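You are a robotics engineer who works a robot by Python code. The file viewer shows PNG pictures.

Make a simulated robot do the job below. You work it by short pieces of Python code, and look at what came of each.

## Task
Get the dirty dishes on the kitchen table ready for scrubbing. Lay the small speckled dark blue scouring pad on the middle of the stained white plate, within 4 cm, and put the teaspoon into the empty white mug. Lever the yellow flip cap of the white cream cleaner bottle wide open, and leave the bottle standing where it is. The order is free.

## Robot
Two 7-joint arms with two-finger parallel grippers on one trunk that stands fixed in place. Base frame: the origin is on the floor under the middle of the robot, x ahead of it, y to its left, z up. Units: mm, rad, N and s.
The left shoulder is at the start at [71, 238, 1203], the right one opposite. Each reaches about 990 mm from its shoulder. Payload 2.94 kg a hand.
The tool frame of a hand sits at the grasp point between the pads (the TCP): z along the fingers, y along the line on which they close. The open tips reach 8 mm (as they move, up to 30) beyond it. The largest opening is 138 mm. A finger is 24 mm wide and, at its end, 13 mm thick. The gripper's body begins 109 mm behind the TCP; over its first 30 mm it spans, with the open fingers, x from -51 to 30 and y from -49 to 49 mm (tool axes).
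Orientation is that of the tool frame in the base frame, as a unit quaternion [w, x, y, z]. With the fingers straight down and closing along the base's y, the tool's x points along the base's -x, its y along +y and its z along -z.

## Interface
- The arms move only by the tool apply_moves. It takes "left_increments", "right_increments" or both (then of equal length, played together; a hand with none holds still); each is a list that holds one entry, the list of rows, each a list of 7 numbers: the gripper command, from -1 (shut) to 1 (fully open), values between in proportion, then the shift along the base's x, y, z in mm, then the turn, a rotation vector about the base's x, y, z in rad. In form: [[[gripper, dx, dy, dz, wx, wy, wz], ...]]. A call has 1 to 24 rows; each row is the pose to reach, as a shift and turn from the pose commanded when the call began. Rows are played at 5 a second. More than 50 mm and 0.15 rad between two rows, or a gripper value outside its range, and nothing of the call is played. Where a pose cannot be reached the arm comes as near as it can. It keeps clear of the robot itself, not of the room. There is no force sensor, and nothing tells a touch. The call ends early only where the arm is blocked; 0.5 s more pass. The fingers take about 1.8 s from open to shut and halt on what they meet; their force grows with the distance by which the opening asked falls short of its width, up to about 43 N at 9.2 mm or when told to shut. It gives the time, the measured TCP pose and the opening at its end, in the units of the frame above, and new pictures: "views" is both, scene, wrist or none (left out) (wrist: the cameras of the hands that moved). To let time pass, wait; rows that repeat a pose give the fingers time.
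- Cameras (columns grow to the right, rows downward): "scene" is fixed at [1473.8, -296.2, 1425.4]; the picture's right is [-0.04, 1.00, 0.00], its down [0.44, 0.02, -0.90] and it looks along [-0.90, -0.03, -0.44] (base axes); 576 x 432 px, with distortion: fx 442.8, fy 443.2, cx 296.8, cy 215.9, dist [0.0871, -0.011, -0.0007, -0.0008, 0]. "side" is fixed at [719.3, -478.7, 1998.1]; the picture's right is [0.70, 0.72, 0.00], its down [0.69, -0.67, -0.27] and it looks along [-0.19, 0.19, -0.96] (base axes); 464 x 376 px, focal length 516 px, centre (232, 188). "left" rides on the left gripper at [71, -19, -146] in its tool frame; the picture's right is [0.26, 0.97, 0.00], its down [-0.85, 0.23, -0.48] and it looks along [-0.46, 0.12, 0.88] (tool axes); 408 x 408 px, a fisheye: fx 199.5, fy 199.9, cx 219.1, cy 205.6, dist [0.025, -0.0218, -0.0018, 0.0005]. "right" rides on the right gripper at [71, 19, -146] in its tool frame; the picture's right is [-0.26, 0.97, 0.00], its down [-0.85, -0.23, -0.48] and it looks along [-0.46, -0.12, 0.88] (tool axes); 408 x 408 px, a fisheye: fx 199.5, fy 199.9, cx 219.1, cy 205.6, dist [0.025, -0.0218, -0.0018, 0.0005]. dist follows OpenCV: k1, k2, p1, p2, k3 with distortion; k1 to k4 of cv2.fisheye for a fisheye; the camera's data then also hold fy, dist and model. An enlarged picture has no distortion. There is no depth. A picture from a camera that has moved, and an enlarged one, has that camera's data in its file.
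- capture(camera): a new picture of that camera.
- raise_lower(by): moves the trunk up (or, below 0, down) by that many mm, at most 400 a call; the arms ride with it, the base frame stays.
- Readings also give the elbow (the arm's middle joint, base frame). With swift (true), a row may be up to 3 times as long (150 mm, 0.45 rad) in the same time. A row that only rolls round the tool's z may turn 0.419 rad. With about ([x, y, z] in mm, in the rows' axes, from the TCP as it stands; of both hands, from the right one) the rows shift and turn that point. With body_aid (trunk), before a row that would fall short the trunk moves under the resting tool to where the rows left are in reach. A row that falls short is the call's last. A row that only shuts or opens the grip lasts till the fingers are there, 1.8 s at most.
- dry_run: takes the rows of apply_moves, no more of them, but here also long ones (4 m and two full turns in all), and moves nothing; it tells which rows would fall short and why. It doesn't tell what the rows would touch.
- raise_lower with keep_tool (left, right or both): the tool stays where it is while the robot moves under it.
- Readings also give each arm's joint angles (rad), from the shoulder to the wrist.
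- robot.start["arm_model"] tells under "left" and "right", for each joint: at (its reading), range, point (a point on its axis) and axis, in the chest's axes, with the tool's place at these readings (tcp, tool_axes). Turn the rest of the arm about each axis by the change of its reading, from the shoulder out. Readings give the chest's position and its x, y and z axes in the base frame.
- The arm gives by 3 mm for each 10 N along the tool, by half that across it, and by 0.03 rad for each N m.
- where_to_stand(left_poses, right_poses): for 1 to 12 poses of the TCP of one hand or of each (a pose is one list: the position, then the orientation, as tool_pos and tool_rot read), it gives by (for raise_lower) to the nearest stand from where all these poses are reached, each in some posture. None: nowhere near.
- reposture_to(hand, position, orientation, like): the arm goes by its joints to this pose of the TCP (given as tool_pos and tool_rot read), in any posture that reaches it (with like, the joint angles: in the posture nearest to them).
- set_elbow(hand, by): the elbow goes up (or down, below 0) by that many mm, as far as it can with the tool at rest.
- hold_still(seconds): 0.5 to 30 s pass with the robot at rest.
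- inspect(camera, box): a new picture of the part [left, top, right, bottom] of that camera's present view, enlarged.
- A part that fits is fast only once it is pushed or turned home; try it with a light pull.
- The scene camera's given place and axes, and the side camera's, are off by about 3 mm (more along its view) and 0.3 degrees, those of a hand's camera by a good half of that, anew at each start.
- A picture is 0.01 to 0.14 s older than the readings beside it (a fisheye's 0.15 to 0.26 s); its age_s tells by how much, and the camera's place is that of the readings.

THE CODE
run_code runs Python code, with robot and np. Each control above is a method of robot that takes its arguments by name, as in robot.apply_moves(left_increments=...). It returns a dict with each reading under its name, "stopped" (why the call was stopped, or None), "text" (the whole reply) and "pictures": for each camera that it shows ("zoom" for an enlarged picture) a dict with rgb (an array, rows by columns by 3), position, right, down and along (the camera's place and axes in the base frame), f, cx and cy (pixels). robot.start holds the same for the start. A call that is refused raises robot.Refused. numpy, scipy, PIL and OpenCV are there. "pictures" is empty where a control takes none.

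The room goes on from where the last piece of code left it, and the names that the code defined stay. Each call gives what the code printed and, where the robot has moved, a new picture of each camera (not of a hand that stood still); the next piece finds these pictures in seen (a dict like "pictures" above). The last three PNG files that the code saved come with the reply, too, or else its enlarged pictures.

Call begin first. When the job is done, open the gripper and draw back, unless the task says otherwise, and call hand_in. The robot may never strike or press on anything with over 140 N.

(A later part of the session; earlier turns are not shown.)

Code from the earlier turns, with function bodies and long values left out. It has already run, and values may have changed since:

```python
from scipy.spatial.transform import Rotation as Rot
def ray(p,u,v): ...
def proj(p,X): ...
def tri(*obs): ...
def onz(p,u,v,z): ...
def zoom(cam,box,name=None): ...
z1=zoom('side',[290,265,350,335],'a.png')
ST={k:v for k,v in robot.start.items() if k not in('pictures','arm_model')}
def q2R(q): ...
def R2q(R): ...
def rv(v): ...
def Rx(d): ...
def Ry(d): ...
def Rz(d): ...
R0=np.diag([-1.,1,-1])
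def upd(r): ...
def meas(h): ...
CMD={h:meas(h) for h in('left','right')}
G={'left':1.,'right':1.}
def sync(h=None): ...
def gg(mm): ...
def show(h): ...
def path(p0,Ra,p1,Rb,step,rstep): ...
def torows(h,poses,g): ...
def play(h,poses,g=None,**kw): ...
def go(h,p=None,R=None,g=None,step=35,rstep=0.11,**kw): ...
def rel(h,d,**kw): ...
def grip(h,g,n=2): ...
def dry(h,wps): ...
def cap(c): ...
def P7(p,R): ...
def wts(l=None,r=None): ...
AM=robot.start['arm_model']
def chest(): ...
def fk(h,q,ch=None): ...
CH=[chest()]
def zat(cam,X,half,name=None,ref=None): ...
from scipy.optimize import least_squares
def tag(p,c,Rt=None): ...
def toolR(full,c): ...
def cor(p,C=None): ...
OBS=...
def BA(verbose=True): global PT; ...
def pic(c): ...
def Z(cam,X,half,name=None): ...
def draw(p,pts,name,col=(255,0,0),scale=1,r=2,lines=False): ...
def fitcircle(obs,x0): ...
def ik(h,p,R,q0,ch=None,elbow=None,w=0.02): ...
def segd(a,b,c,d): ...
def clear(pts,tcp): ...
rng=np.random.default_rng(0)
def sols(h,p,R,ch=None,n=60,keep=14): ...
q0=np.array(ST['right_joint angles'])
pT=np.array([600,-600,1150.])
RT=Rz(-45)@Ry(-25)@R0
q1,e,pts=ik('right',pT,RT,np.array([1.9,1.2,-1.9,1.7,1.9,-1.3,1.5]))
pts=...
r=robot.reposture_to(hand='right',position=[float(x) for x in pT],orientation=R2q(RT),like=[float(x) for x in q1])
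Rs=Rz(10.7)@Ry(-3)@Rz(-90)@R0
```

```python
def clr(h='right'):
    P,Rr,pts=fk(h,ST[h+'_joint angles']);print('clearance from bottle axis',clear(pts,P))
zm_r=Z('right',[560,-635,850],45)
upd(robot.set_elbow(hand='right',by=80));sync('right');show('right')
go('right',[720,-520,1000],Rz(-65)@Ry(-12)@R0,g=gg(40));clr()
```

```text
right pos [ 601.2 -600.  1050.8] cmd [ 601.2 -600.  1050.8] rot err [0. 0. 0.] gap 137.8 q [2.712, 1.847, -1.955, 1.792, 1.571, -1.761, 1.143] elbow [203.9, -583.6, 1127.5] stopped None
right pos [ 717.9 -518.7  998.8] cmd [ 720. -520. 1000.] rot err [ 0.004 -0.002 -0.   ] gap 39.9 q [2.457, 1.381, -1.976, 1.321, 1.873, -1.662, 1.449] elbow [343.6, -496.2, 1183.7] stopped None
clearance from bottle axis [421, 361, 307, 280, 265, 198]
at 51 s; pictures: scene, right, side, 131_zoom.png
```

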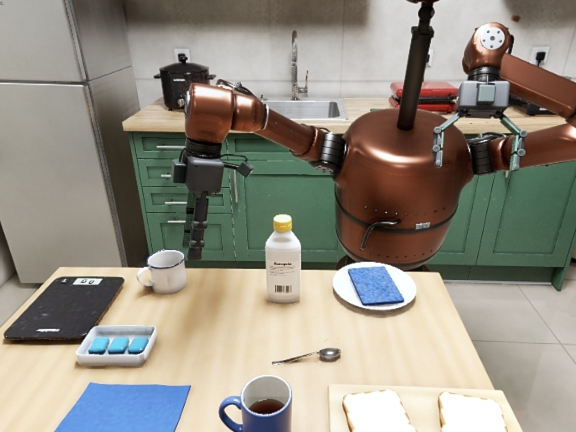

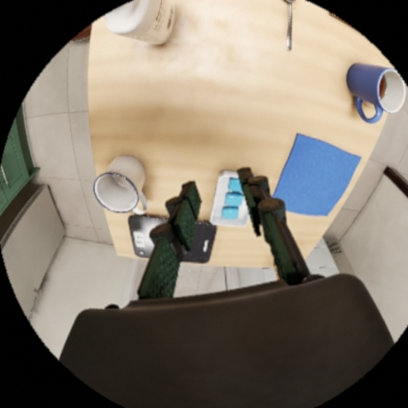

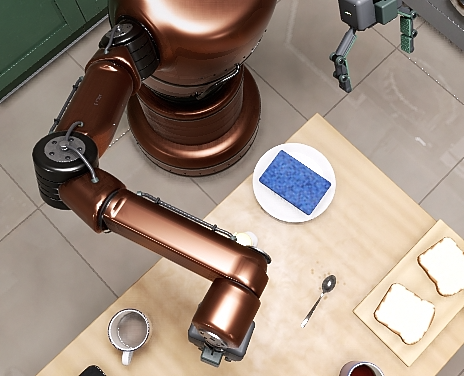

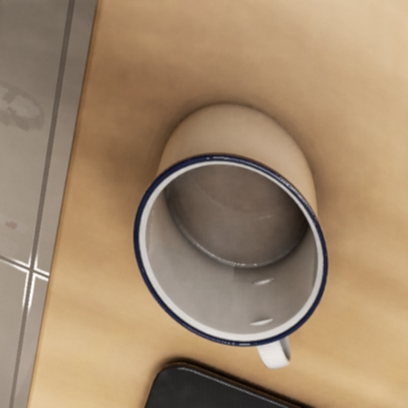

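```python
Rs=Rz(10.7)@Ry(-2)@Rz(-90)@R0
go('right',[795,-420,930],Rs,step=25);clr()
zs_r1=Z('right',[805,-295,788],45,'a.png')
go('right',[812,-325,875],Rs,step=20);clr()
zs_r2=Z('right',[805,-295,788],65,'b.png')
```

```text
right pos [ 792.3 -420.8  932.8] cmd [ 795. -420.  930.] rot err [-0.003 -0.005  0.   ] gap 39.9 q [2.258, 1.122, -1.89, 1.033, 2.084, -1.585, 1.674] elbow [425.3, -430.0, 1153.9] stopped None
clearance from bottle axis [396, 267, 221, 211, 239, 190]
right pos [ 813.1 -323.1  873.3] cmd [ 812. -325.  875.] rot err [0.005 0.001 0.   ] gap 39.9 q [2.3, 1.077, -1.95, 1.258, 2.119, -1.424, 1.892] elbow [435.5, -415.4, 1158.7] stopped None
clearance from bottle axis [370, 237, 181, 167, 215, 198]
at 56 s; pictures: scene, right, left, side, a.png, b.png
```

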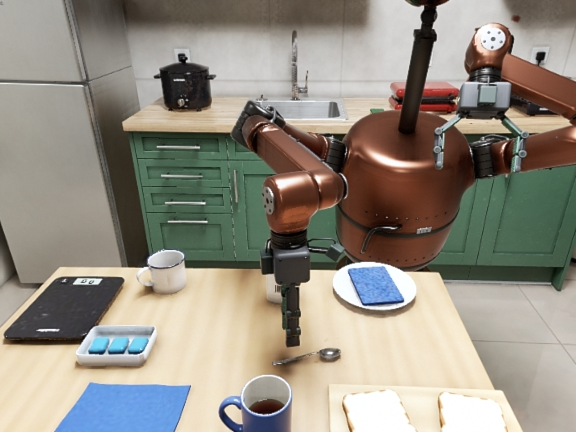

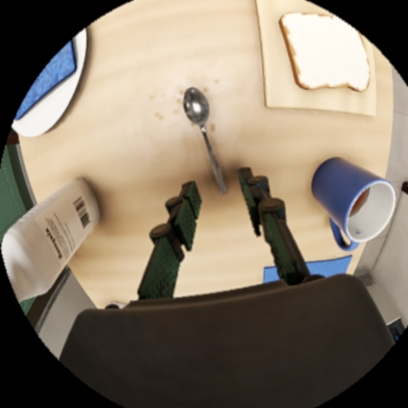

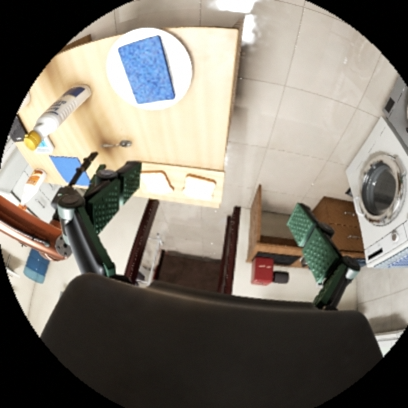

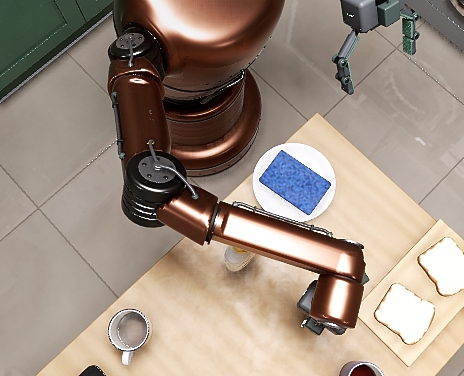

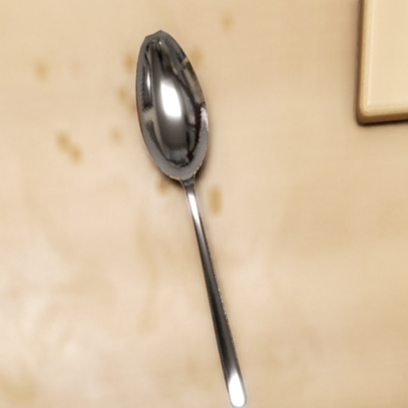

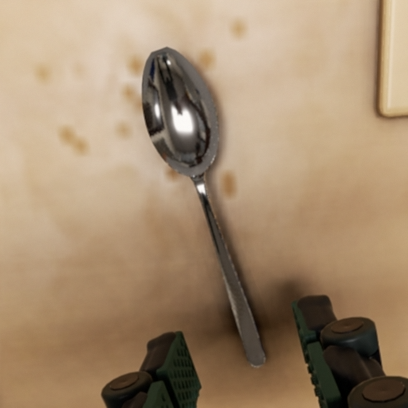

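```python
OBS['stip']+=[(zs_r1,158,32),(zs_r2,165,48)]
OBS['neck']+=[(zs_r1,187,180),(zs_r2,198,178)]
OBS['send']+=[(zs_r1,239,407),(zs_r2,259,367)]
OBS['st1']+=[(zs_r1,68,146),(zs_r2,73,140),(z1,191,34)]
OBS['st2']+=[(zs_r1,41,69),(zs_r2,43,73)]
OBS['st3']=[(zs_r1,215,200),(zs_r2,229,184),(z1,262,177)]
OBS['st4']=[(zs_r1,227,21),(zs_r2,238,28),(z1,364,101)]
BA()
u=PT['neck']-PT['send'];u/=np.linalg.norm(u);gp=PT['send']+u*38;print(gp,np.degrees(np.arctan2(-u[0],u[1])))
```

```text
scene [2.881 2.137 0.131] [ 0.012 -0.217 -0.389]
side [-1.33  -0.314 -0.44 ] [-0.046  0.175 -0.23 ]
left [-1.174 -0.857  2.504] [ 0.26  -0.235 -0.098]
right [ 1.099 -0.721 -3.062] [-0.102 -0.016  0.801]
A [ 713.011 -158.041  787.258] [0.3 0.5 1.1 1.2]
B [696.432 -61.741 787.101] [0.3 1.3 2.  0.3]
C [843.758 -36.352 787.653] [0.2 1.  0.9 0.5]
D [ 860.391 -134.347  787.663] [0.4 1.2 0.  0.4]
st1 [ 749.726 -251.912  781.689] [0.3 1.5 0.3 0.7 0.5 0.1 0.4 1.  0.2]
st2 [ 743.787 -228.272  781.344] [0.2 2.6 0.2 1.2 0.5 0.6 0.9]
send [ 818.864 -361.571  781.823] [0.6 0.3 0.6 1.5 1.3 2.2 0.6]
stip [ 793.372 -224.396  791.946] [0.7 0.2 1.3 1.2 3.7 1.1 1.2]
neck [ 799.949 -270.322  793.027] [0.9 0.2 0.8 0.9 0.7 0.9 0.7]
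board [ 875.692 -253.012  788.841] [0.2 2.2 0.6 1.1 0.8]
st3 [ 812.489 -274.629  781.456] [1.  0.4 0.2]
st4 [ 821.587 -219.478  780.34 ] [0.6 0.6 0.3]
[ 811.206 -324.628  786.359] 11.711120007175435
at 56 s; pictures: none, as the robot has not moved
```

```python
Rs=Rz(11.5)@Ry(-1)@Rz(-90)@R0
go('right',[811,-324.6,830],Rs,g=gg(28),step=15);clr()
go('right',[811,-324.6,815],step=6);clr()
za=Z('right',[808,-315,786],45,'a.png')
zb=Z('scene',[808,-305,795],48,'b.png')
```

```text
right pos [ 812.  -323.4  828.3] cmd [ 811.  -324.6  830. ] rot err [ 0.001 -0.002 -0.002] gap 27.8 q [2.222, 1.059, -1.941, 1.271, 2.091, -1.367, 1.894] elbow [446.2, -415.4, 1137.7] stopped None
clearance from bottle axis [371, 221, 153, 136, 202, 198]
right pos [ 810.9 -323.9  814. ] cmd [ 811.  -324.6  815. ] rot err [ 0.003 -0.004 -0.004] gap 27.8 q [2.278, 1.112, -1.997, 1.382, 2.093, -1.311, 1.936] elbow [431.3, -428.7, 1146.7] stopped None
clearance from bottle axis [357, 223, 152, 131, 199, 197]
at 61 s; pictures: scene, right, side, a.png, b.png
```

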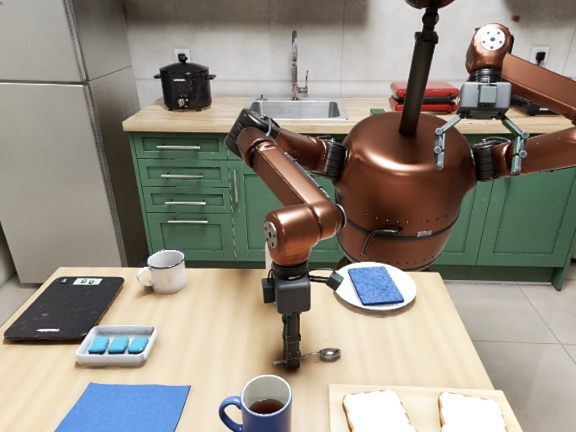

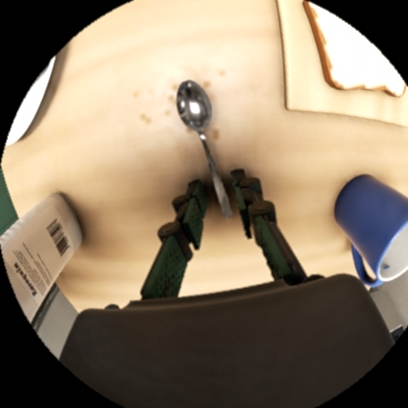

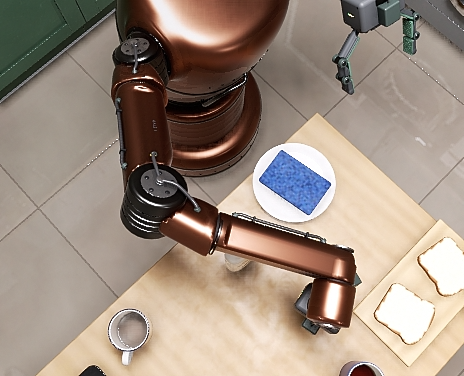

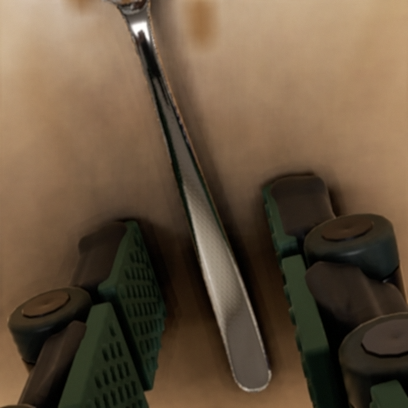

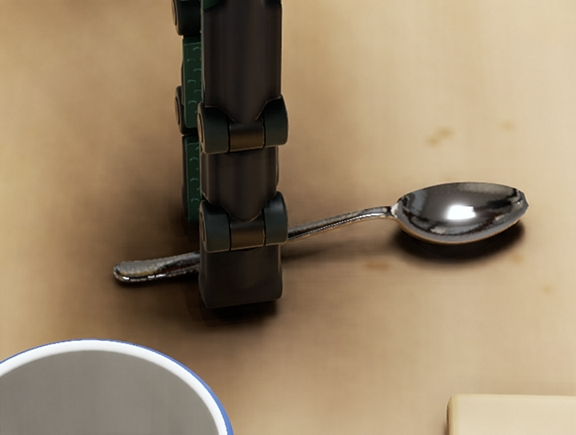

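```python
go('right',[811,-324.6,812.8])
grip('right',gg(14),2)
grip('right',-1,3)
za=Z('right',[808,-315,786],45,'a.png')
rel('right',[0,0,30],step=8)
zb=Z('scene',[808,-305,820],48,'b.png')
zc=Z('right',[805,-295,816],70,'c.png')
```

```text
right pos [ 809.  -325.3  813.3] cmd [ 811.  -324.6  812.8] rot err [ 0.005  0.002 -0.001] gap 27.8 q [2.288, 1.131, -1.997, 1.417, 2.086, -1.311, 1.948] elbow [424.3, -432.8, 1150.0] stopped None
right pos [ 812.6 -324.3  809.5] cmd [ 811.  -324.6  812.8] rot err [0.002 0.005 0.002] gap 13.9 q [2.217, 1.052, -1.965, 1.272, 2.103, -1.34, 1.885] elbow [449.9, -412.1, 1128.8] stopped None
right pos [ 812.6 -328.5  813.7] cmd [ 811.  -324.6  812.8] rot err [ 0.01  -0.004 -0.011] gap 8.3 q [2.267, 1.119, -1.981, 1.381, 2.084, -1.318, 1.939] elbow [430.7, -430.4, 1143.9] stopped None
right pos [ 805.4 -322.2  841.4] cmd [ 811.  -324.6  842.8] rot err [0.002 0.008 0.01 ] gap 8.3 q [2.302, 1.127, -1.958, 1.382, 2.091, -1.382, 1.932] elbow [426.6, -432.0, 1154.7] stopped None
at 68 s; pictures: scene, right, left, side, a.png, b.png, c.png
```

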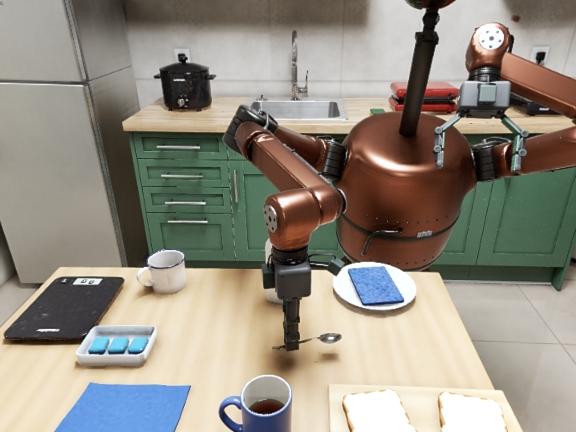

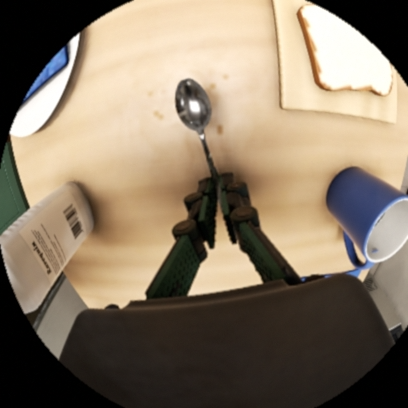

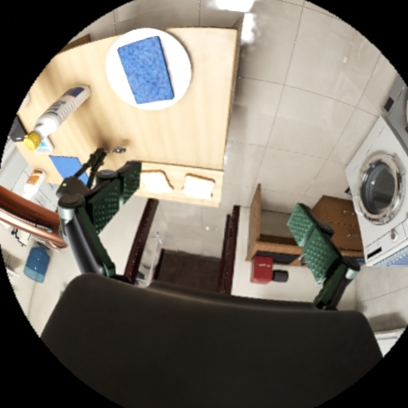

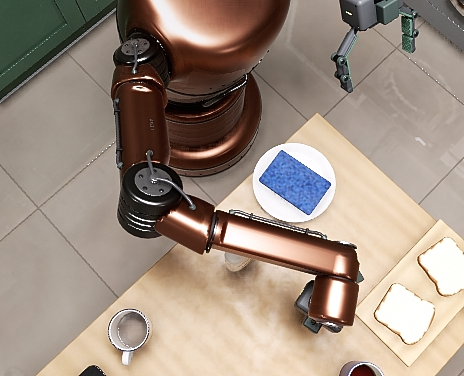

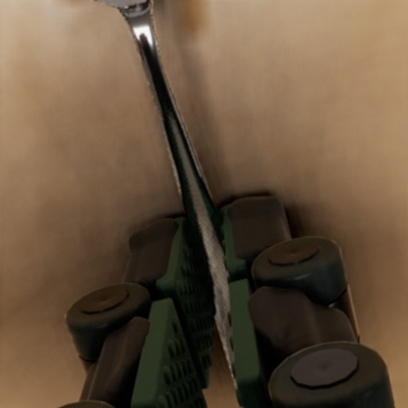

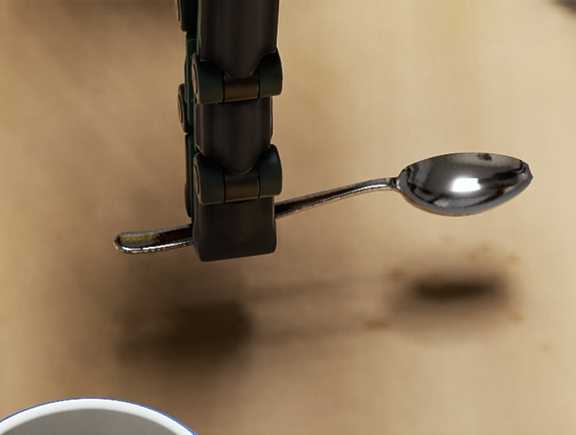

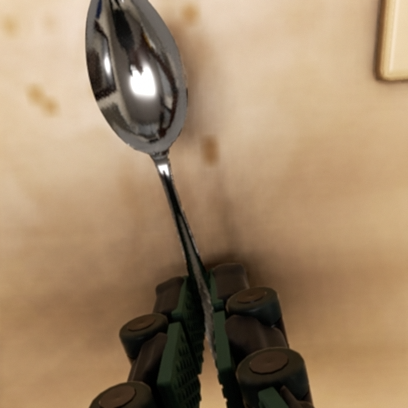

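```python
Rm=Ry(-65)@R0
wp=[([800,-350,900],Rs),([770,-480,980],Rz(-70)@Ry(-12)@R0),([680,-610,1020],Rz(-35)@Ry(-35)@R0),([570,-635,1000],Rm),([564,-635,890],Rm)]
dry('right',wp)
for p,R in wp[:3]:
    go('right',p,R,step=22,rstep=0.08);clr()
```

```text
every row is in reach
right pos [ 790.5 -351.9  903.4] cmd [ 800. -350.  900.] rot err [0.005 0.002 0.005] gap 8.3 q [2.283, 1.1, -1.909, 1.208, 2.112, -1.51, 1.824] elbow [427.8, -424.9, 1162.5] stopped None
clearance from bottle axis [388, 259, 202, 186, 213, 177]
right pos [ 762.7 -478.4  983.4] cmd [ 770. -480.  980.] rot err [0.003 0.002 0.004] gap 8.3 q [2.37, 1.222, -1.946, 1.176, 1.906, -1.639, 1.538] elbow [389.7, -454.3, 1177.5] stopped None
clearance from bottle axis [408, 312, 262, 247, 254, 194]
right pos [ 679.4 -611.2 1017.4] cmd [ 680. -610. 1020.] rot err [0.003 0.004 0.005] gap 8.3 q [2.581, 1.826, -1.99, 1.785, 1.429, -1.435, 1.014] elbow [217.5, -583.7, 1123.3] stopped None
clearance from bottle axis [455, 445, 395, 308, 282, 258]
at 75 s; pictures: scene, right, side
```

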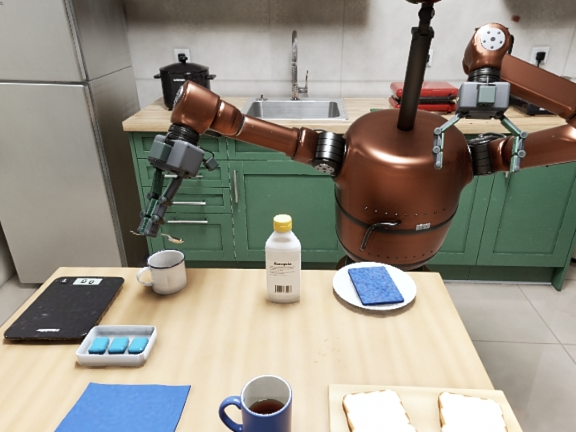

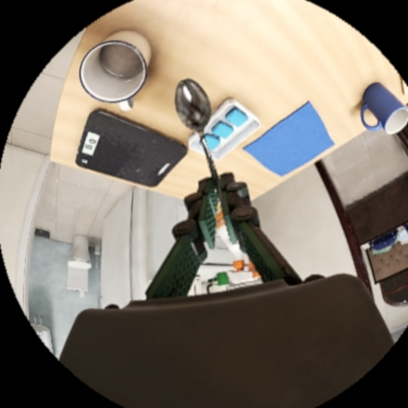

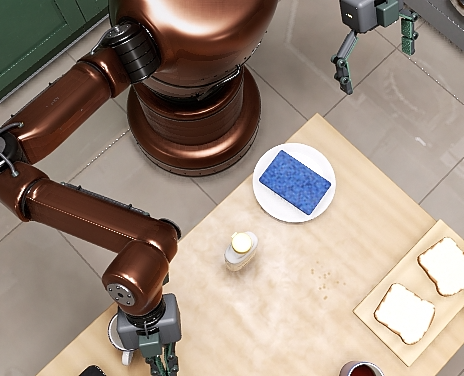

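```python
go('right',[570,-635,1000],Rm,step=22,rstep=0.08)
go('right',[568,-635,975],Rm,step=12)
za=Z('scene',[560,-635,900],55,'a.png')
zb=Z('side',[560,-635,900],45,'b.png')
zc=Z('right',[560,-635,870],90,'c.png')
p,R=meas('right');tip=p+R@np.array([103,0,21.5]);print(tip,proj(cor(za),tip),proj(cor(zb),tip),proj(cor(zc),tip))
```

```text
right pos [ 568.3 -635.2  999.8] cmd [ 570. -635. 1000.] rot err [-0.002 -0.002  0.003] gap 8.3 q [2.487, 2.541, -1.848, 2.164, 1.513, -0.834, 0.176] elbow [5.0, -586.4, 965.3] stopped None
right pos [ 566.3 -634.7  973. ] cmd [ 568. -635.  975.] rot err [ 0.001 -0.002  0.003] gap 8.3 q [2.395, 2.557, -1.866, 2.192, 1.499, -0.73, 0.182] elbow [-3.8, -579.9, 969.9] stopped None
[ 542.42  -634.703  870.526] [307.304 254.579] [219.915 156.123] [296.906 210.428]
at 78 s; pictures: scene, right, side, a.png, b.png, c.png
```

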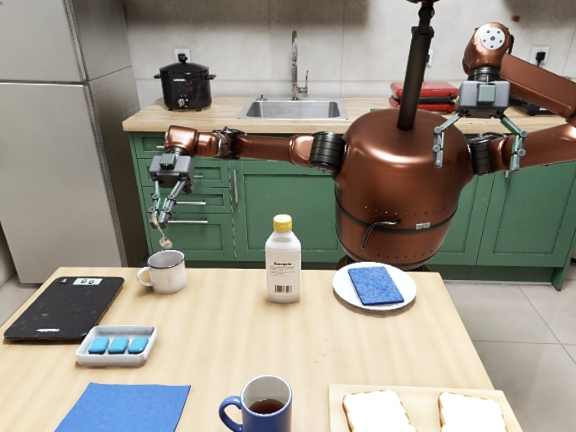

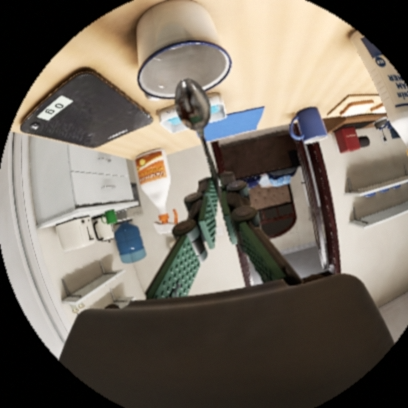

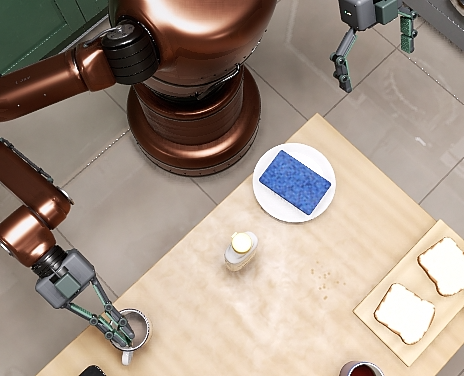

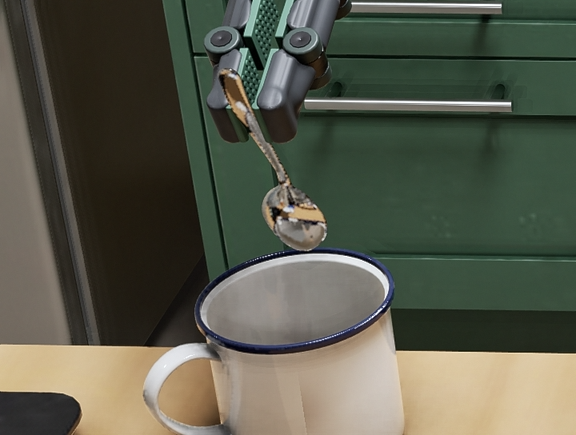

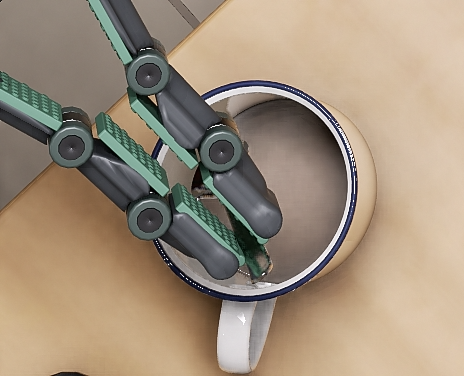

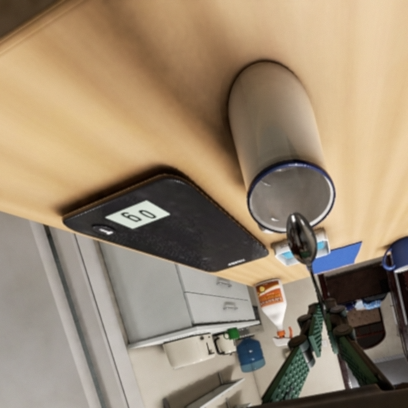

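```python
dry('right',[([567,-635,930],Rm),([567,-635,890],Rm)])
go('right',[567,-635,910],Rm,step=12)
go('right',[566,-635,892],Rm,step=5)
za=Z('scene',[560,-635,860],55,'a.png')
zb=Z('side',[560,-635,860],45,'b.png')
p,R=meas('right');tip=p+R@np.array([103,0,21.5]);print(tip)
```

```text
every row is in reach
right pos [ 564.4 -634.6  910.9] cmd [ 567. -635.  910.] rot err [-0.002 -0.002 -0.001] gap 8.3 q [2.232, 2.562, -1.986, 2.224, 1.398, -0.478, 0.22] elbow [-21.0, -575.7, 993.2] stopped None
right pos [ 564.5 -634.6  891.4] cmd [ 566. -635.  892.] rot err [-0.001 -0.002 -0.003] gap 8.3 q [2.098, 2.534, -1.988, 2.229, 1.347, -0.339, 0.281] elbow [-20.1, -573.5, 1021.7] stopped None
[ 540.62  -634.597  788.926]
at 82 s; pictures: scene, right, side, a.png, b.png
```

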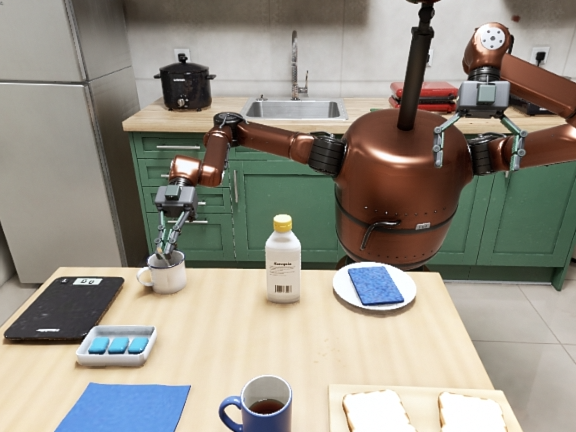

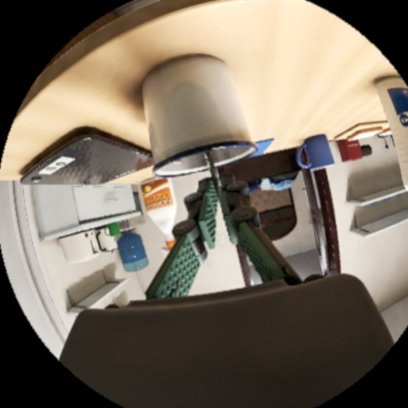

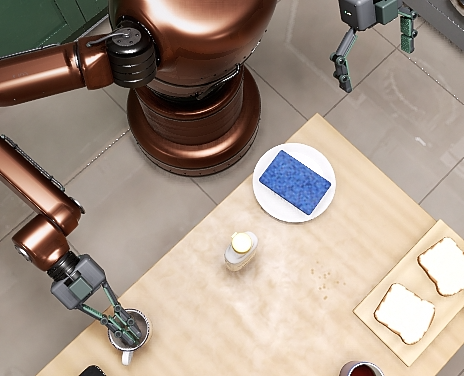

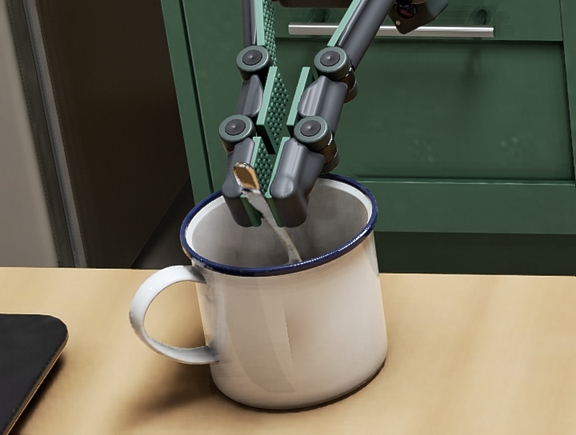

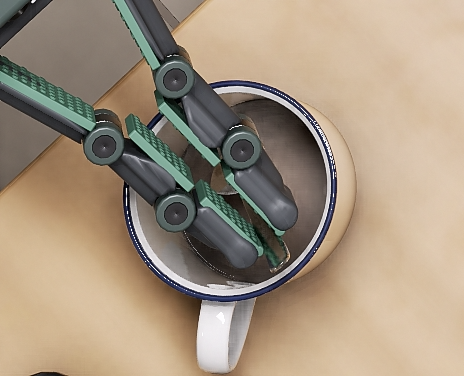

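```python
go('right',[566,-635,890.5],Rm)
grip('right',gg(16),2)
grip('right',gg(45),3)
za=Z('scene',[560,-635,860],55,'a.png')
go('right',[540,-635,935],Rm,step=12)
go('right',[530,-620,1000],Rm,step=20)
zb=Z('scene',[560,-635,860],55,'b.png')
```

```text
right pos [ 565.8 -635.3  889. ] cmd [ 566.  -635.   890.5] rot err [-0.001 -0.002 -0.003] gap 8.3 q [2.061, 2.524, -1.981, 2.227, 1.335, -0.309, 0.3] elbow [-23.0, -573.1, 1026.8] stopped None
right pos [ 565.5 -635.   888.8] cmd [ 566.  -635.   890.5] rot err [-0.002 -0.002 -0.001] gap 15.5 q [2.061, 2.522, -1.983, 2.225, 1.337, -0.307, 0.298] elbow [-21.3, -572.4, 1027.2] stopped None
right pos [ 565.4 -635.   889.1] cmd [ 566.  -635.   890.5] rot err [ 0.001 -0.002 -0.002] gap 44.8 q [2.059, 2.522, -1.977, 2.225, 1.34, -0.309, 0.298] elbow [-20.3, -570.5, 1029.4] stopped None
right pos [ 539.  -636.2  934.6] cmd [ 540. -635.  935.] rot err [ 0.001 -0.002 -0.002] gap 44.8 q [1.648, 2.56, -1.595, 2.25, 1.822, -0.206, 0.033] elbow [-33.0, -541.8, 1113.9] stopped None
right pos [ 538.7 -634.1  939.1] cmd [ 530. -620. 1000.] rot err [ 0.001 -0.002 -0.002] gap 44.8 q [1.511, 2.562, -1.489, 2.241, 2.042, -0.159, -0.12] elbow [-24.0, -534.1, 1140.9] stopped None
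at 86 s; pictures: scene, right, side, a.png, b.png
```

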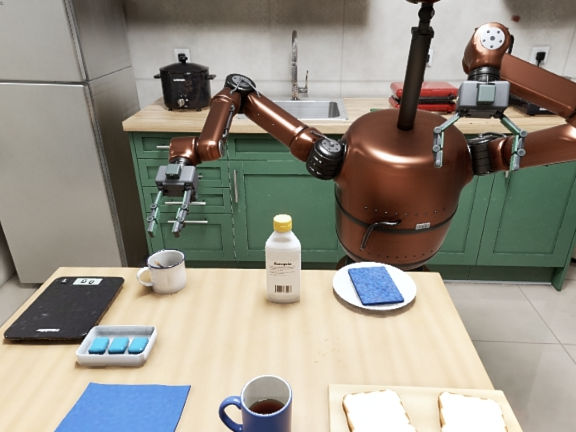

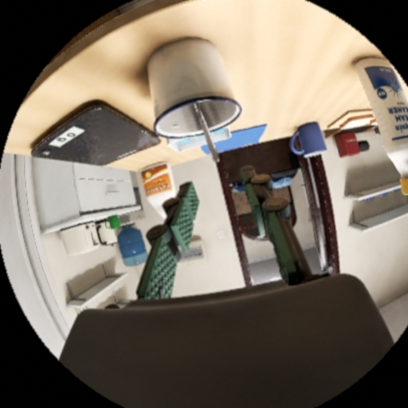

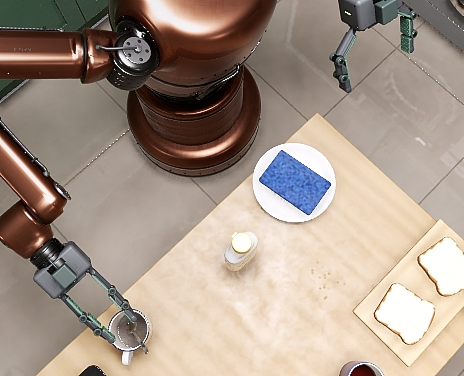

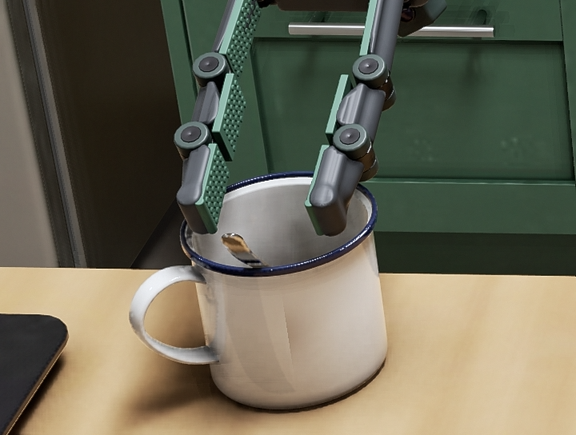

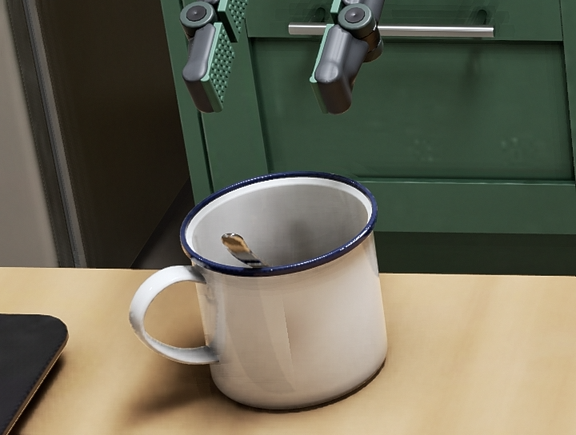

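```python
print(ST['text'][:600]);sync()
def play(h,poses,g=None,**kw):
    if g is None: g=G[h]
    G[h]=g
    for i in range(0,len(poses),24):
        ch=poses[i:i+24]
        r=robot.apply_moves(**{h+'_increments':[torows(h,ch,g)]},**kw);upd(r)
        CMD[h]=ch[-1]
        if r['stopped'] or 'short' in r['text'] or np.linalg.norm(meas(h)[0]-CMD[h][0])>20:
            print('STOPPED/SHORT',r['stopped'],[l for l in r['text'].split('\n') if 'short' in l]);show(h);sync(h);return False
    show(h);return True
def Rax(x,z):
    z=np.array(z,float);z/=np.linalg.norm(z);x=np.array(x,float);x-=z*(x@z);x/=np.linalg.norm(x);return np.array([x,np.cross(z,x),z]).T
for ci in (1,2):
    print('== trunk',ci,'right hold, cam on top')
    a=np.radians(25)
    o=sols('right',np.array([608,-352,895.]),Rax([0,0,1],[0,np.cos(a),-np.sin(a)]),CH[ci],n=30,keep=6)
    print('left lever')
    o=sols('left',np.array([575,-340,1030.]),Rax([-1,0,0],[0,-1,0]),CH[ci],n=30,keep=8)
```

```text
time: 86.5
left_tool_pos: [558.8, 59.9, 1100.5]
left_tool_rot: [0.257, 0.085, 0.962, -0.023]
left_finger_gap: 137.9
left_joint angles: [2.11, 0.97, -0.702, 2.129, 1.777, -1.976, 1.506]
left_elbow: [456.0, 393.5, 1139.0]
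right_tool_pos: [538.7, -634.1, 939.1]
right_tool_rot: [0.538, 0.001, 0.843, 0.0]
right_finger_gap: 44.8
right_joint angles: [1.511, 2.562, -1.489, 2.241, 2.042, -0.159, -0.12]
right_elbow: [-24.0, -534.1, 1140.9]
right hand out of reach, approached as far as the arm can: row 1 (row 1: joint 2 at its end (1 is at the shoulder); short by 13.0 mm and 0.0 rad)
right joints allow a
== trunk 1 right hold, cam on top
[ 0.96  1.42 -1.06  1.23 -0.33  1.42 -1.86] 0.58 [ 260. -585. 1052.] [ 608. -585. 1004.] [480, 426, 363, 236, 185, 4]
[ 0.76  1.28 -0.62  1.17 -0.6   1.53 -1.69] 0.48 [ 258. -577.  994.] [ 608. -585. 1004.] [480, 419, 357, 236, 185, 4]
[ 0.7   1.17 -0.39  1.14 -0.78  1.61 -1.6 ] 0.39 [ 262. -565.  959.] [ 608. -585. 1004.] [478, 410, 347, 236, 185, 4]
[ 1.2   1.5  -1.12  1.37  2.84 -1.37  1.51] 0.02 [ 268. -581. 1107.] [ 608. -585. 1004.] [479, 429, 353, 236, 185, 4]
[ 0.69  0.76  0.39  1.49  1.88 -1.99  2.14] 0.01 [ 295. -486.  860.] [ 608. -585. 1004.] [465, 345, 280, 227, 185, 4]
left lever
[ 2.09  0.4  -1.9   1.31 -1.87 -0.62 -0.83] 0.67 [ 461.  194. 1207.] [ 575.  -83. 1030.] [724, 606, 503, 273, 220, 59]
[ 1.9   0.45 -1.58  1.35 -2.3  -0.39 -0.63] 0.56 [ 477.  228. 1153.] [ 575.  -83. 1030.] [727, 617, 512, 273, 220, 59]
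[ 1.51  0.41 -1.32  1.6   0.48  0.11  2.46] 0.54 [ 474.  257. 1009.] [ 575.  -83. 1030.] [729, 623, 510, 273, 220, 59]
[ 1.51  0.41 -1.32  1.59  0.42  0.11  2.51] 0.49 [ 473.  257. 1007.] [ 575.  -83. 1030.] [729, 623, 510, 273, 220, 59]
[ 1.21  0.14 -0.75  1.3  -1.23  0.58 -2.57] 0.43 [427. 200. 893.] [ 575.  -83. 1030.] [721, 580, 476, 273, 220, 59]
[ 1.26  0.21 -0.87  1.31 -1.04  0.48 -2.64] 0.36 [440. 216. 914.] [ 575.  -83. 1030.] [723, 591, 486, 273, 220, 59]
[ 1.37  0.31 -1.1   1.38 -0.6   0.31 -2.91] 0.09 [459. 238. 954.] [ 575.  -83. 1030.] [726, 608, 499, 273, 220, 59]
[ 0.99 -0.37 -0.03  1.29 -1.99  1.17 -2.6 ] 0.03 [326.  63. 836.] [ 575.  -83. 1030.] [706, 503, 405, 273, 220, 59]
== trunk 2 right hold, cam on top
[ 1.11  1.68 -1.04  1.45 -0.23  1.42 -1.76] 0.59 [ 257. -601. 1020.] [ 608. -585. 1004.] [443, 419, 369, 236, 185, 4]
[ 0.95  1.63 -0.81  1.42 -0.3   1.44 -1.7 ] 0.57 [ 257. -603.  999.] [ 608. -585. 1004.] [445, 420, 369, 236, 185, 4]
[ 0.72  1.38 -0.24  1.35 -0.64  1.59 -1.45] 0.42 [ 271. -594.  910.] [ 608. -585. 1004.] [444, 409, 355, 236, 185, 4]
[ 0.73  1.19  0.    1.31 -0.87  1.73 -1.3 ] 0.28 [ 293. -571.  855.] [ 608. -585. 1004.] [436, 385, 330, 236, 185, 4]
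[ 1.12  1.7  -0.73  1.55  2.85 -1.41  1.72] 0.01 [ 255. -599. 1035.] [ 608. -585. 1004.] [444, 421, 359, 236, 185, 4]
[-0.61  2.33  0.5   1.31 -2.85 -1.47  1.26] 0.01 [ 295. -523. 1152.] [ 608. -585. 1004.] [457, 396, 325, 235, 185, 4]
left lever
[ 2.25  0.57 -1.65  1.48 -2.04 -0.35 -0.67] 0.72 [ 493.  236. 1142.] [ 575.  -83. 1030.] [700, 618, 513, 273, 220, 59]
[ 1.73  0.5  -1.19  1.8   0.74 -0.11  2.34] 0.66 [524. 263. 958.] [ 575.  -83. 1030.] [701, 619, 505, 273, 220, 59]
[ 2.1   0.61 -1.43  1.82  2.29  0.16  1.13] 0.58 [ 508.  262. 1098.] [ 575.  -83. 1030.] [703, 631, 517, 273, 220, 59]
[ 1.32  0.03 -0.52  1.82  1.09 -0.86  1.48] 0.44 [459. 153. 787.] [ 575.  -83. 1030.] [685, 526, 436, 273, 220, 59]
[ 1.77  0.51 -1.27  1.73  0.33 -0.01  2.77] 0.23 [524. 263. 968.] [ 575.  -83. 1030.] [701, 619, 505, 273, 220, 59]
[ 2.05  0.6  -1.33  1.76  2.65  0.05  0.74] 0.21 [ 513.  263. 1082.] [ 575.  -83. 1030.] [703, 629, 517, 273, 220, 59]
[ 1.77  0.51 -1.28  1.7   0.17  0.01  2.93] 0.07 [524. 262. 968.] [ 575.  -83. 1030.] [701, 618, 505, 273, 220, 59]
[ 2.04  0.59 -1.31  1.73  2.82  0.01  0.56] 0.04 [ 513.  263. 1080.] [ 575.  -83. 1030.] [703, 628, 517, 273, 220, 59]
at 86 s; pictures: none, as the robot has not moved
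```

```python
for ci in (1,2):
    print('== trunk',ci,'left hold, cam on top')
    a=np.radians(25)
    o=sols('left',np.array([608,-346,895.]),Rax([0,0,1],[0,-np.cos(a),-np.sin(a)]),CH[ci],n=30,keep=7)
    print('right lever')
    o=sols('right',np.array([575,-360,1030.]),Rax([-1,0,0],[0,1,0]),CH[ci],n=30,keep=8)
```

```text
== trunk 1 left hold, cam on top
[ 1.8   0.34 -1.78  1.33  0.29  0.25 -1.78] 0.75 [ 480.  204. 1098.] [ 608. -113. 1004.] [717, 581, 476, 238, 187, 6]
[ 1.49  0.25 -1.22  1.09 -1.01  0.57 -0.95] 0.66 [467. 205. 987.] [ 608. -113. 1004.] [716, 573, 475, 238, 187, 6]
[ 1.48  0.25 -1.2   1.09 -1.03  0.58 -0.94] 0.65 [466. 204. 985.] [ 608. -113. 1004.] [716, 573, 474, 238, 187, 6]
[ 1.86  0.35 -1.57  1.42  2.39 -0.22  2.44] 0.47 [ 478.  196. 1127.] [ 608. -113. 1004.] [717, 580, 467, 238, 187, 6]
[ 1.17 -0.06 -0.44  1.06 -1.87  1.07 -0.87] 0.34 [403. 137. 878.] [ 608. -113. 1004.] [709, 531, 433, 238, 187, 6]
[ 1.36  0.21 -0.96  1.48  1.39 -0.72  2.86] 0.14 [453. 205. 944.] [ 608. -113. 1004.] [718, 577, 465, 238, 187, 6]
[ 2.05  0.27 -1.82  1.21 -2.85 -0.34  1.62] 0.01 [ 461.  152. 1181.] [ 608. -113. 1004.] [712, 560, 453, 238, 187, 6]
right lever
[ 2.03  1.47 -2.37  1.23 -2.57 -1.7  -0.43] 0.2 [ 287. -545. 1216.] [ 575. -617. 1030.] [484, 440, 381, 273, 220, 59]
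[ 0.77  1.49 -0.82  1.36  0.05  1.53  2.88] 0.12 [ 223. -600. 1055.] [ 575. -617. 1030.] [493, 460, 397, 273, 220, 59]
[ 0.74  1.47 -0.76  1.35  0.02  1.53  2.91] 0.1 [ 223. -600. 1047.] [ 575. -617. 1030.] [493, 459, 396, 273, 220, 59]
[ 0.73  1.46 -0.74  1.35  0.    1.53  2.92] 0.08 [ 223. -600. 1043.] [ 575. -617. 1030.] [493, 459, 395, 273, 220, 59]
[ 1.6   1.6  -1.67  1.3  -2.81 -1.6  -0.24] 0.05 [ 254. -578. 1166.] [ 575. -617. 1030.] [487, 454, 397, 273, 220, 59]
[ 0.59  1.29 -0.03  1.4   2.83 -1.56  0.32] 0.04 [ 223. -592.  994.] [ 575. -617. 1030.] [492, 453, 391, 273, 220, 59]
[ 0.59  1.09 -0.09  1.24 -0.5   1.66 -2.98] 0.02 [ 245. -560.  927.] [ 575. -617. 1030.] [483, 422, 357, 273, 220, 59]
[ 0.59  1.1  -0.09  1.24 -0.5   1.65 -2.99] 0.01 [ 245. -560.  928.] [ 575. -617. 1030.] [483, 423, 358, 273, 220, 59]
== trunk 2 left hold, cam on top
[ 1.99  0.47 -1.62  1.4  -0.38  0.3  -1.06] 0.87 [ 521.  225. 1040.] [ 608. -113. 1004.] [691, 585, 481, 238, 187, 6]
[ 1.93  0.46 -1.52  1.36 -0.62  0.36 -0.89] 0.86 [ 524.  226. 1019.] [ 608. -113. 1004.] [691, 584, 481, 238, 187, 6]
[ 1.93  0.46 -1.51  1.36 -0.63  0.37 -0.88] 0.86 [ 524.  226. 1018.] [ 608. -113. 1004.] [691, 584, 481, 238, 187, 6]
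[ 1.84  0.43 -1.35  1.31 -0.92  0.47 -0.71] 0.83 [525. 225. 985.] [ 608. -113. 1004.] [690, 581, 479, 238, 187, 6]
[ 1.83  0.42 -1.32  1.31 -0.95  0.49 -0.69] 0.82 [525. 224. 981.] [ 608. -113. 1004.] [690, 581, 479, 238, 187, 6]
[ 2.19  0.48 -1.84  1.63  0.85  0.13 -2.1 ] 0.72 [ 505.  213. 1109.] [ 608. -113. 1004.] [691, 586, 476, 238, 187, 6]
[ 1.35 -0.09 -0.28  1.27 -2.05  1.27 -0.62] 0.31 [449. 113. 793.] [ 608. -113. 1004.] [675, 491, 401, 238, 187, 6]
right lever
[-0.44  2.2   0.42  1.29 -2.54 -1.68 -0.2 ] 0.32 [ 251. -552. 1145.] [ 575. -617. 1030.] [468, 434, 382, 273, 220, 59]
[-0.78  2.05  0.65  1.48  0.44  1.59  2.73] 0.28 [ 227. -583. 1097.] [ 575. -617. 1030.] [477, 451, 391, 273, 220, 59]
[ 0.78  0.97  0.35  1.36 -0.73  1.75 -2.54] 0.26 [ 323. -532.  804.] [ 575. -617. 1030.] [426, 342, 295, 267, 220, 59]
[ 0.66  1.13  0.51  1.6   2.61 -1.62  0.8 ] 0.25 [ 277. -572.  839.] [ 574. -616. 1030.] [440, 397, 356, 273, 219, 59]
[ 2.54  1.76 -2.39  1.42 -2.76 -1.59 -0.12] 0.1 [ 239. -579. 1124.] [ 575. -617. 1030.] [452, 436, 395, 273, 220, 59]
[ 0.59  1.37 -0.04  1.43 -0.24  1.53 -2.93] 0.07 [ 248. -601.  902.] [ 575. -617. 1030.] [452, 428, 375, 273, 220, 59]
[ 0.94  0.76  0.6   1.33 -0.99  1.95 -2.37] 0.05 [ 378. -472.  783.] [ 575. -617. 1030.] [407, 264, 232, 232, 220, 59]
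[ 0.7   1.73 -0.57  1.53  0.18  1.5   2.97] 0.03 [ 221. -610. 1019.] [ 575. -617. 1030.] [459, 445, 398, 273, 220, 59]
at 86 s; pictures: none, as the robot has not moved
```

```python
upd(robot.raise_lower(by=100));sync();show('right');show('left')
a=np.radians(25)
RH=Rax([0,0,1],[0,np.cos(a),-np.sin(a)])
RL=Rax([-1,0,0],[0,-1,0])
def sim(h,p,R,like):
    q0=np.array(ST[h+'_joint angles']);q1,e,pts=ik(h,np.array(p,float),R,np.array(like));print(q1,e)
    for s in np.linspace(0,1,11):
        P,Rr,pts=fk(h,q0+(q1-q0)*s);print(round(s,1),pts[3].round(),pts[5].round(),P.round(),clear(pts,P))
    return q1
pH=[580,-540,1080];qH=sim('right',pH,RH,[0.96,1.5,-1.06,1.23,-0.33,1.42,-1.86])
pL=[560,-150,1100];qL=sim('left',pL,RL,[2.09,0.6,-1.9,1.5,-1.87,-0.62,-0.83])
```

```text
right pos [ 538.  -635.  1036.1] cmd [ 538.  -635.  1036.1] rot err [0. 0. 0.] gap 44.8 q [1.215, 2.428, -1.396, 2.197, 1.77, -0.037, 0.185] elbow [-26.2, -544.8, 1263.4] stopped None
left pos [ 560.2   61.6 1199.2] cmd [ 560.2   61.6 1199.2] rot err [0. 0. 0.] gap 137.9 q [1.963, 0.923, -0.731, 2.039, 1.684, -1.95, 1.396] elbow [422.2, 390.9, 1229.6] stopped None
[ 1.868  1.524 -2.344  0.719  0.179  2.007 -2.075] 13.758235482010022
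0.0 [ -22. -544. 1262.] [ 306. -634. 1148.] [ 538. -634. 1039.] [525, 572, 623, 449, 408, 298]
0.1 [  -0. -564. 1242.] [ 326. -674. 1139.] [ 576. -676. 1081.] [525, 564, 609, 459, 424, 341]
0.2 [  26. -580. 1223.] [ 347. -709. 1128.] [ 603. -700. 1115.] [524, 555, 593, 469, 438, 373]
0.3 [  54. -592. 1207.] [ 370. -738. 1118.] [ 624. -704. 1141.] [524, 546, 576, 476, 446, 387]
0.4 [  85. -600. 1194.] [ 394. -760. 1111.] [ 638. -691. 1155.] [524, 536, 558, 481, 449, 382]
0.5 [ 117. -603. 1184.] [ 421. -776. 1107.] [ 646. -663. 1157.] [522, 526, 539, 482, 446, 358]
0.6 [ 150. -603. 1177.] [ 449. -786. 1109.] [ 648. -627. 1147.] [516, 515, 519, 479, 440, 323]
0.7 [ 183. -598. 1174.] [ 479. -789. 1118.] [ 641. -590. 1128.] [507, 499, 499, 471, 430, 281]
0.8 [ 215. -590. 1174.] [ 509. -787. 1133.] [ 625. -559. 1106.] [497, 481, 479, 460, 421, 242]
0.9 [ 247. -578. 1177.] [ 539. -778. 1157.] [ 603. -540. 1086.] [489, 461, 460, 447, 413, 215]
1.0 [ 276. -562. 1184.] [ 568. -764. 1188.] [ 576. -532. 1077.] [481, 439, 439, 434, 408, 207]
[ 2.238  0.895 -2.014  1.723 -2.    -0.711 -0.725] 0.0005295394299680323
0.0 [ 421.  391. 1234.] [ 434.   86. 1423.] [ 559.   63. 1199.] [777, 775, 740, 643, 601, 469]
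0.1 [ 421.  386. 1239.] [ 445.   75. 1417.] [ 634.   56. 1243.] [777, 775, 728, 629, 591, 482]
0.2 [ 421.  381. 1245.] [ 451.   63. 1406.] [ 687.   55. 1303.] [777, 774, 717, 611, 583, 521]
0.3 [ 420.  377. 1250.] [ 454.   50. 1387.] [ 710.   50. 1370.] [777, 773, 708, 588, 574, 559]
0.4 [ 419.  373. 1254.] [ 456.   37. 1359.] [ 703.   31. 1430.] [777, 773, 700, 560, 557, 557]
0.5 [ 418.  370. 1259.] [ 460.   26. 1322.] [ 670.   -6. 1467.] [777, 773, 695, 527, 527, 532]
0.6 [ 417.  367. 1264.] [ 469.   21. 1278.] [ 623.  -58. 1468.] [777, 773, 691, 494, 494, 499]
0.7 [ 415.  365. 1269.] [ 483.   25. 1230.] [ 577. -114. 1424.] [777, 773, 690, 466, 462, 462]
0.8 [ 413.  363. 1274.] [ 504.   41. 1181.] [ 546. -158. 1339.] [778, 773, 691, 450, 429, 404]
0.9 [ 411.  361. 1279.] [ 530.   68. 1136.] [ 539. -173. 1224.] [778, 774, 694, 452, 412, 306]
1.0 [ 408.  360. 1284.] [ 560.  107. 1100.] [ 560. -150. 1100.] [779, 775, 699, 474, 421, 236]
at 88 s; pictures: scene, right, left, side
```

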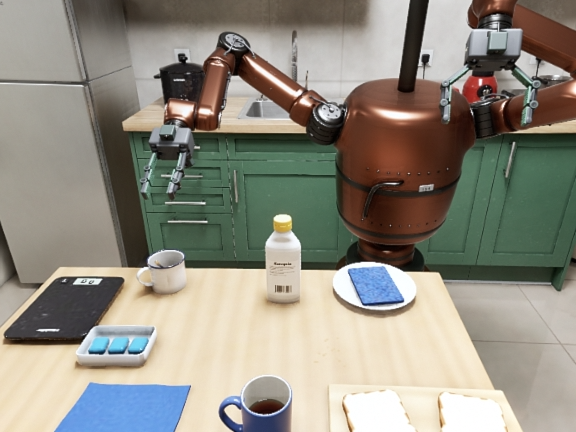

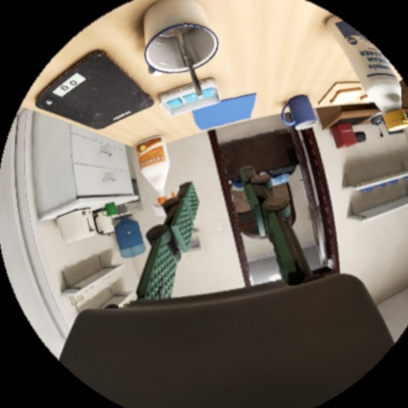

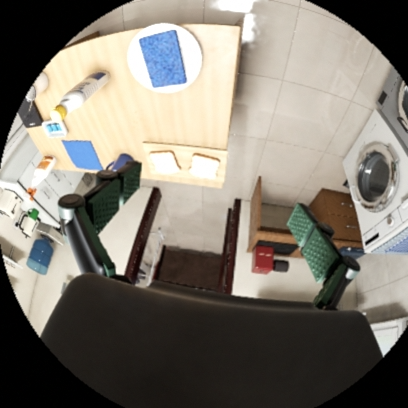

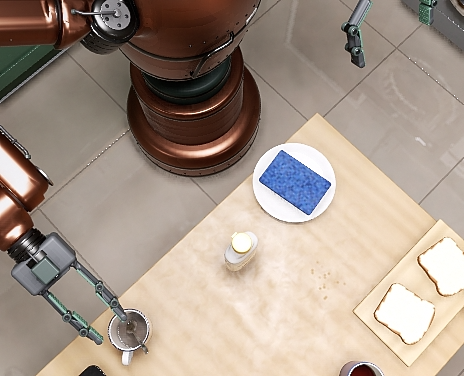

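```python
pH=[550,-510,1030];RH0=Rz(-25)@RH
qH=sim('right',pH,RH0,[0.96,1.5,-1.06,1.23,-0.33,1.42,-1.86])
def repost(h,p,R,q):
    try:
        r=robot.reposture_to(hand=h,position=[float(x) for x in p],orientation=R2q(R),like=[float(x) for x in q]);upd(r);sync(h);show(h);return True
    except robot.Refused as e: print('refused',e);return False
```

```text
[ 0.896  1.972 -1.2    1.423  0.084  1.338 -1.872] 0.0014445362277945744
0.0 [ -22. -544. 1262.] [ 306. -634. 1148.] [ 538. -634. 1039.] [525, 572, 623, 449, 408, 298]
0.1 [  -6. -551. 1260.] [ 324. -650. 1158.] [ 569. -646. 1080.] [525, 568, 613, 450, 412, 314]
0.2 [  10. -558. 1257.] [ 341. -663. 1166.] [ 593. -646. 1117.] [526, 563, 604, 452, 414, 324]
0.3 [  26. -565. 1253.] [ 358. -674. 1172.] [ 610. -634. 1145.] [526, 559, 594, 452, 415, 326]
0.4 [  41. -571. 1248.] [ 374. -683. 1176.] [ 621. -614. 1162.] [526, 554, 585, 452, 413, 318]
0.5 [  57. -577. 1242.] [ 390. -691. 1177.] [ 626. -590. 1167.] [526, 549, 576, 450, 409, 301]
0.6 [  71. -583. 1234.] [ 404. -698. 1175.] [ 623. -564. 1159.] [527, 545, 567, 448, 403, 276]
0.7 [  85. -588. 1225.] [ 418. -704. 1171.] [ 614. -541. 1139.] [527, 540, 559, 444, 396, 245]
0.8 [  99. -592. 1216.] [ 430. -710. 1163.] [ 599. -523. 1109.] [527, 536, 551, 440, 389, 213]
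0.9 [ 112. -596. 1205.] [ 442. -715. 1152.] [ 577. -512. 1072.] [526, 532, 543, 436, 382, 187]
1.0 [ 124. -600. 1193.] [ 452. -721. 1139.] [ 550. -510. 1030.] [525, 528, 536, 432, 378, 177]
at 88 s; pictures: none, as the robot has not moved
```

```python
repost('right',pH,RH0,qH)
repost('left',pL,RL,qL)
```

```text
right pos [ 550.1 -509.8 1029.9] cmd [ 550.1 -509.8 1029.9] rot err [0. 0. 0.] gap 44.8 q [0.935, 1.97, -1.236, 1.426, 0.077, 1.335, -1.873] elbow [122.7, -602.1, 1194.0] stopped None
left pos [ 559.9 -148.8 1100. ] cmd [ 559.9 -148.8 1100. ] rot err [0. 0. 0.] gap 137.9 q [2.196, 0.908, -1.967, 1.726, -2.042, -0.684, -0.707] elbow [409.9, 368.9, 1278.5] stopped None
at 97 s; pictures: scene, right, left, side
```

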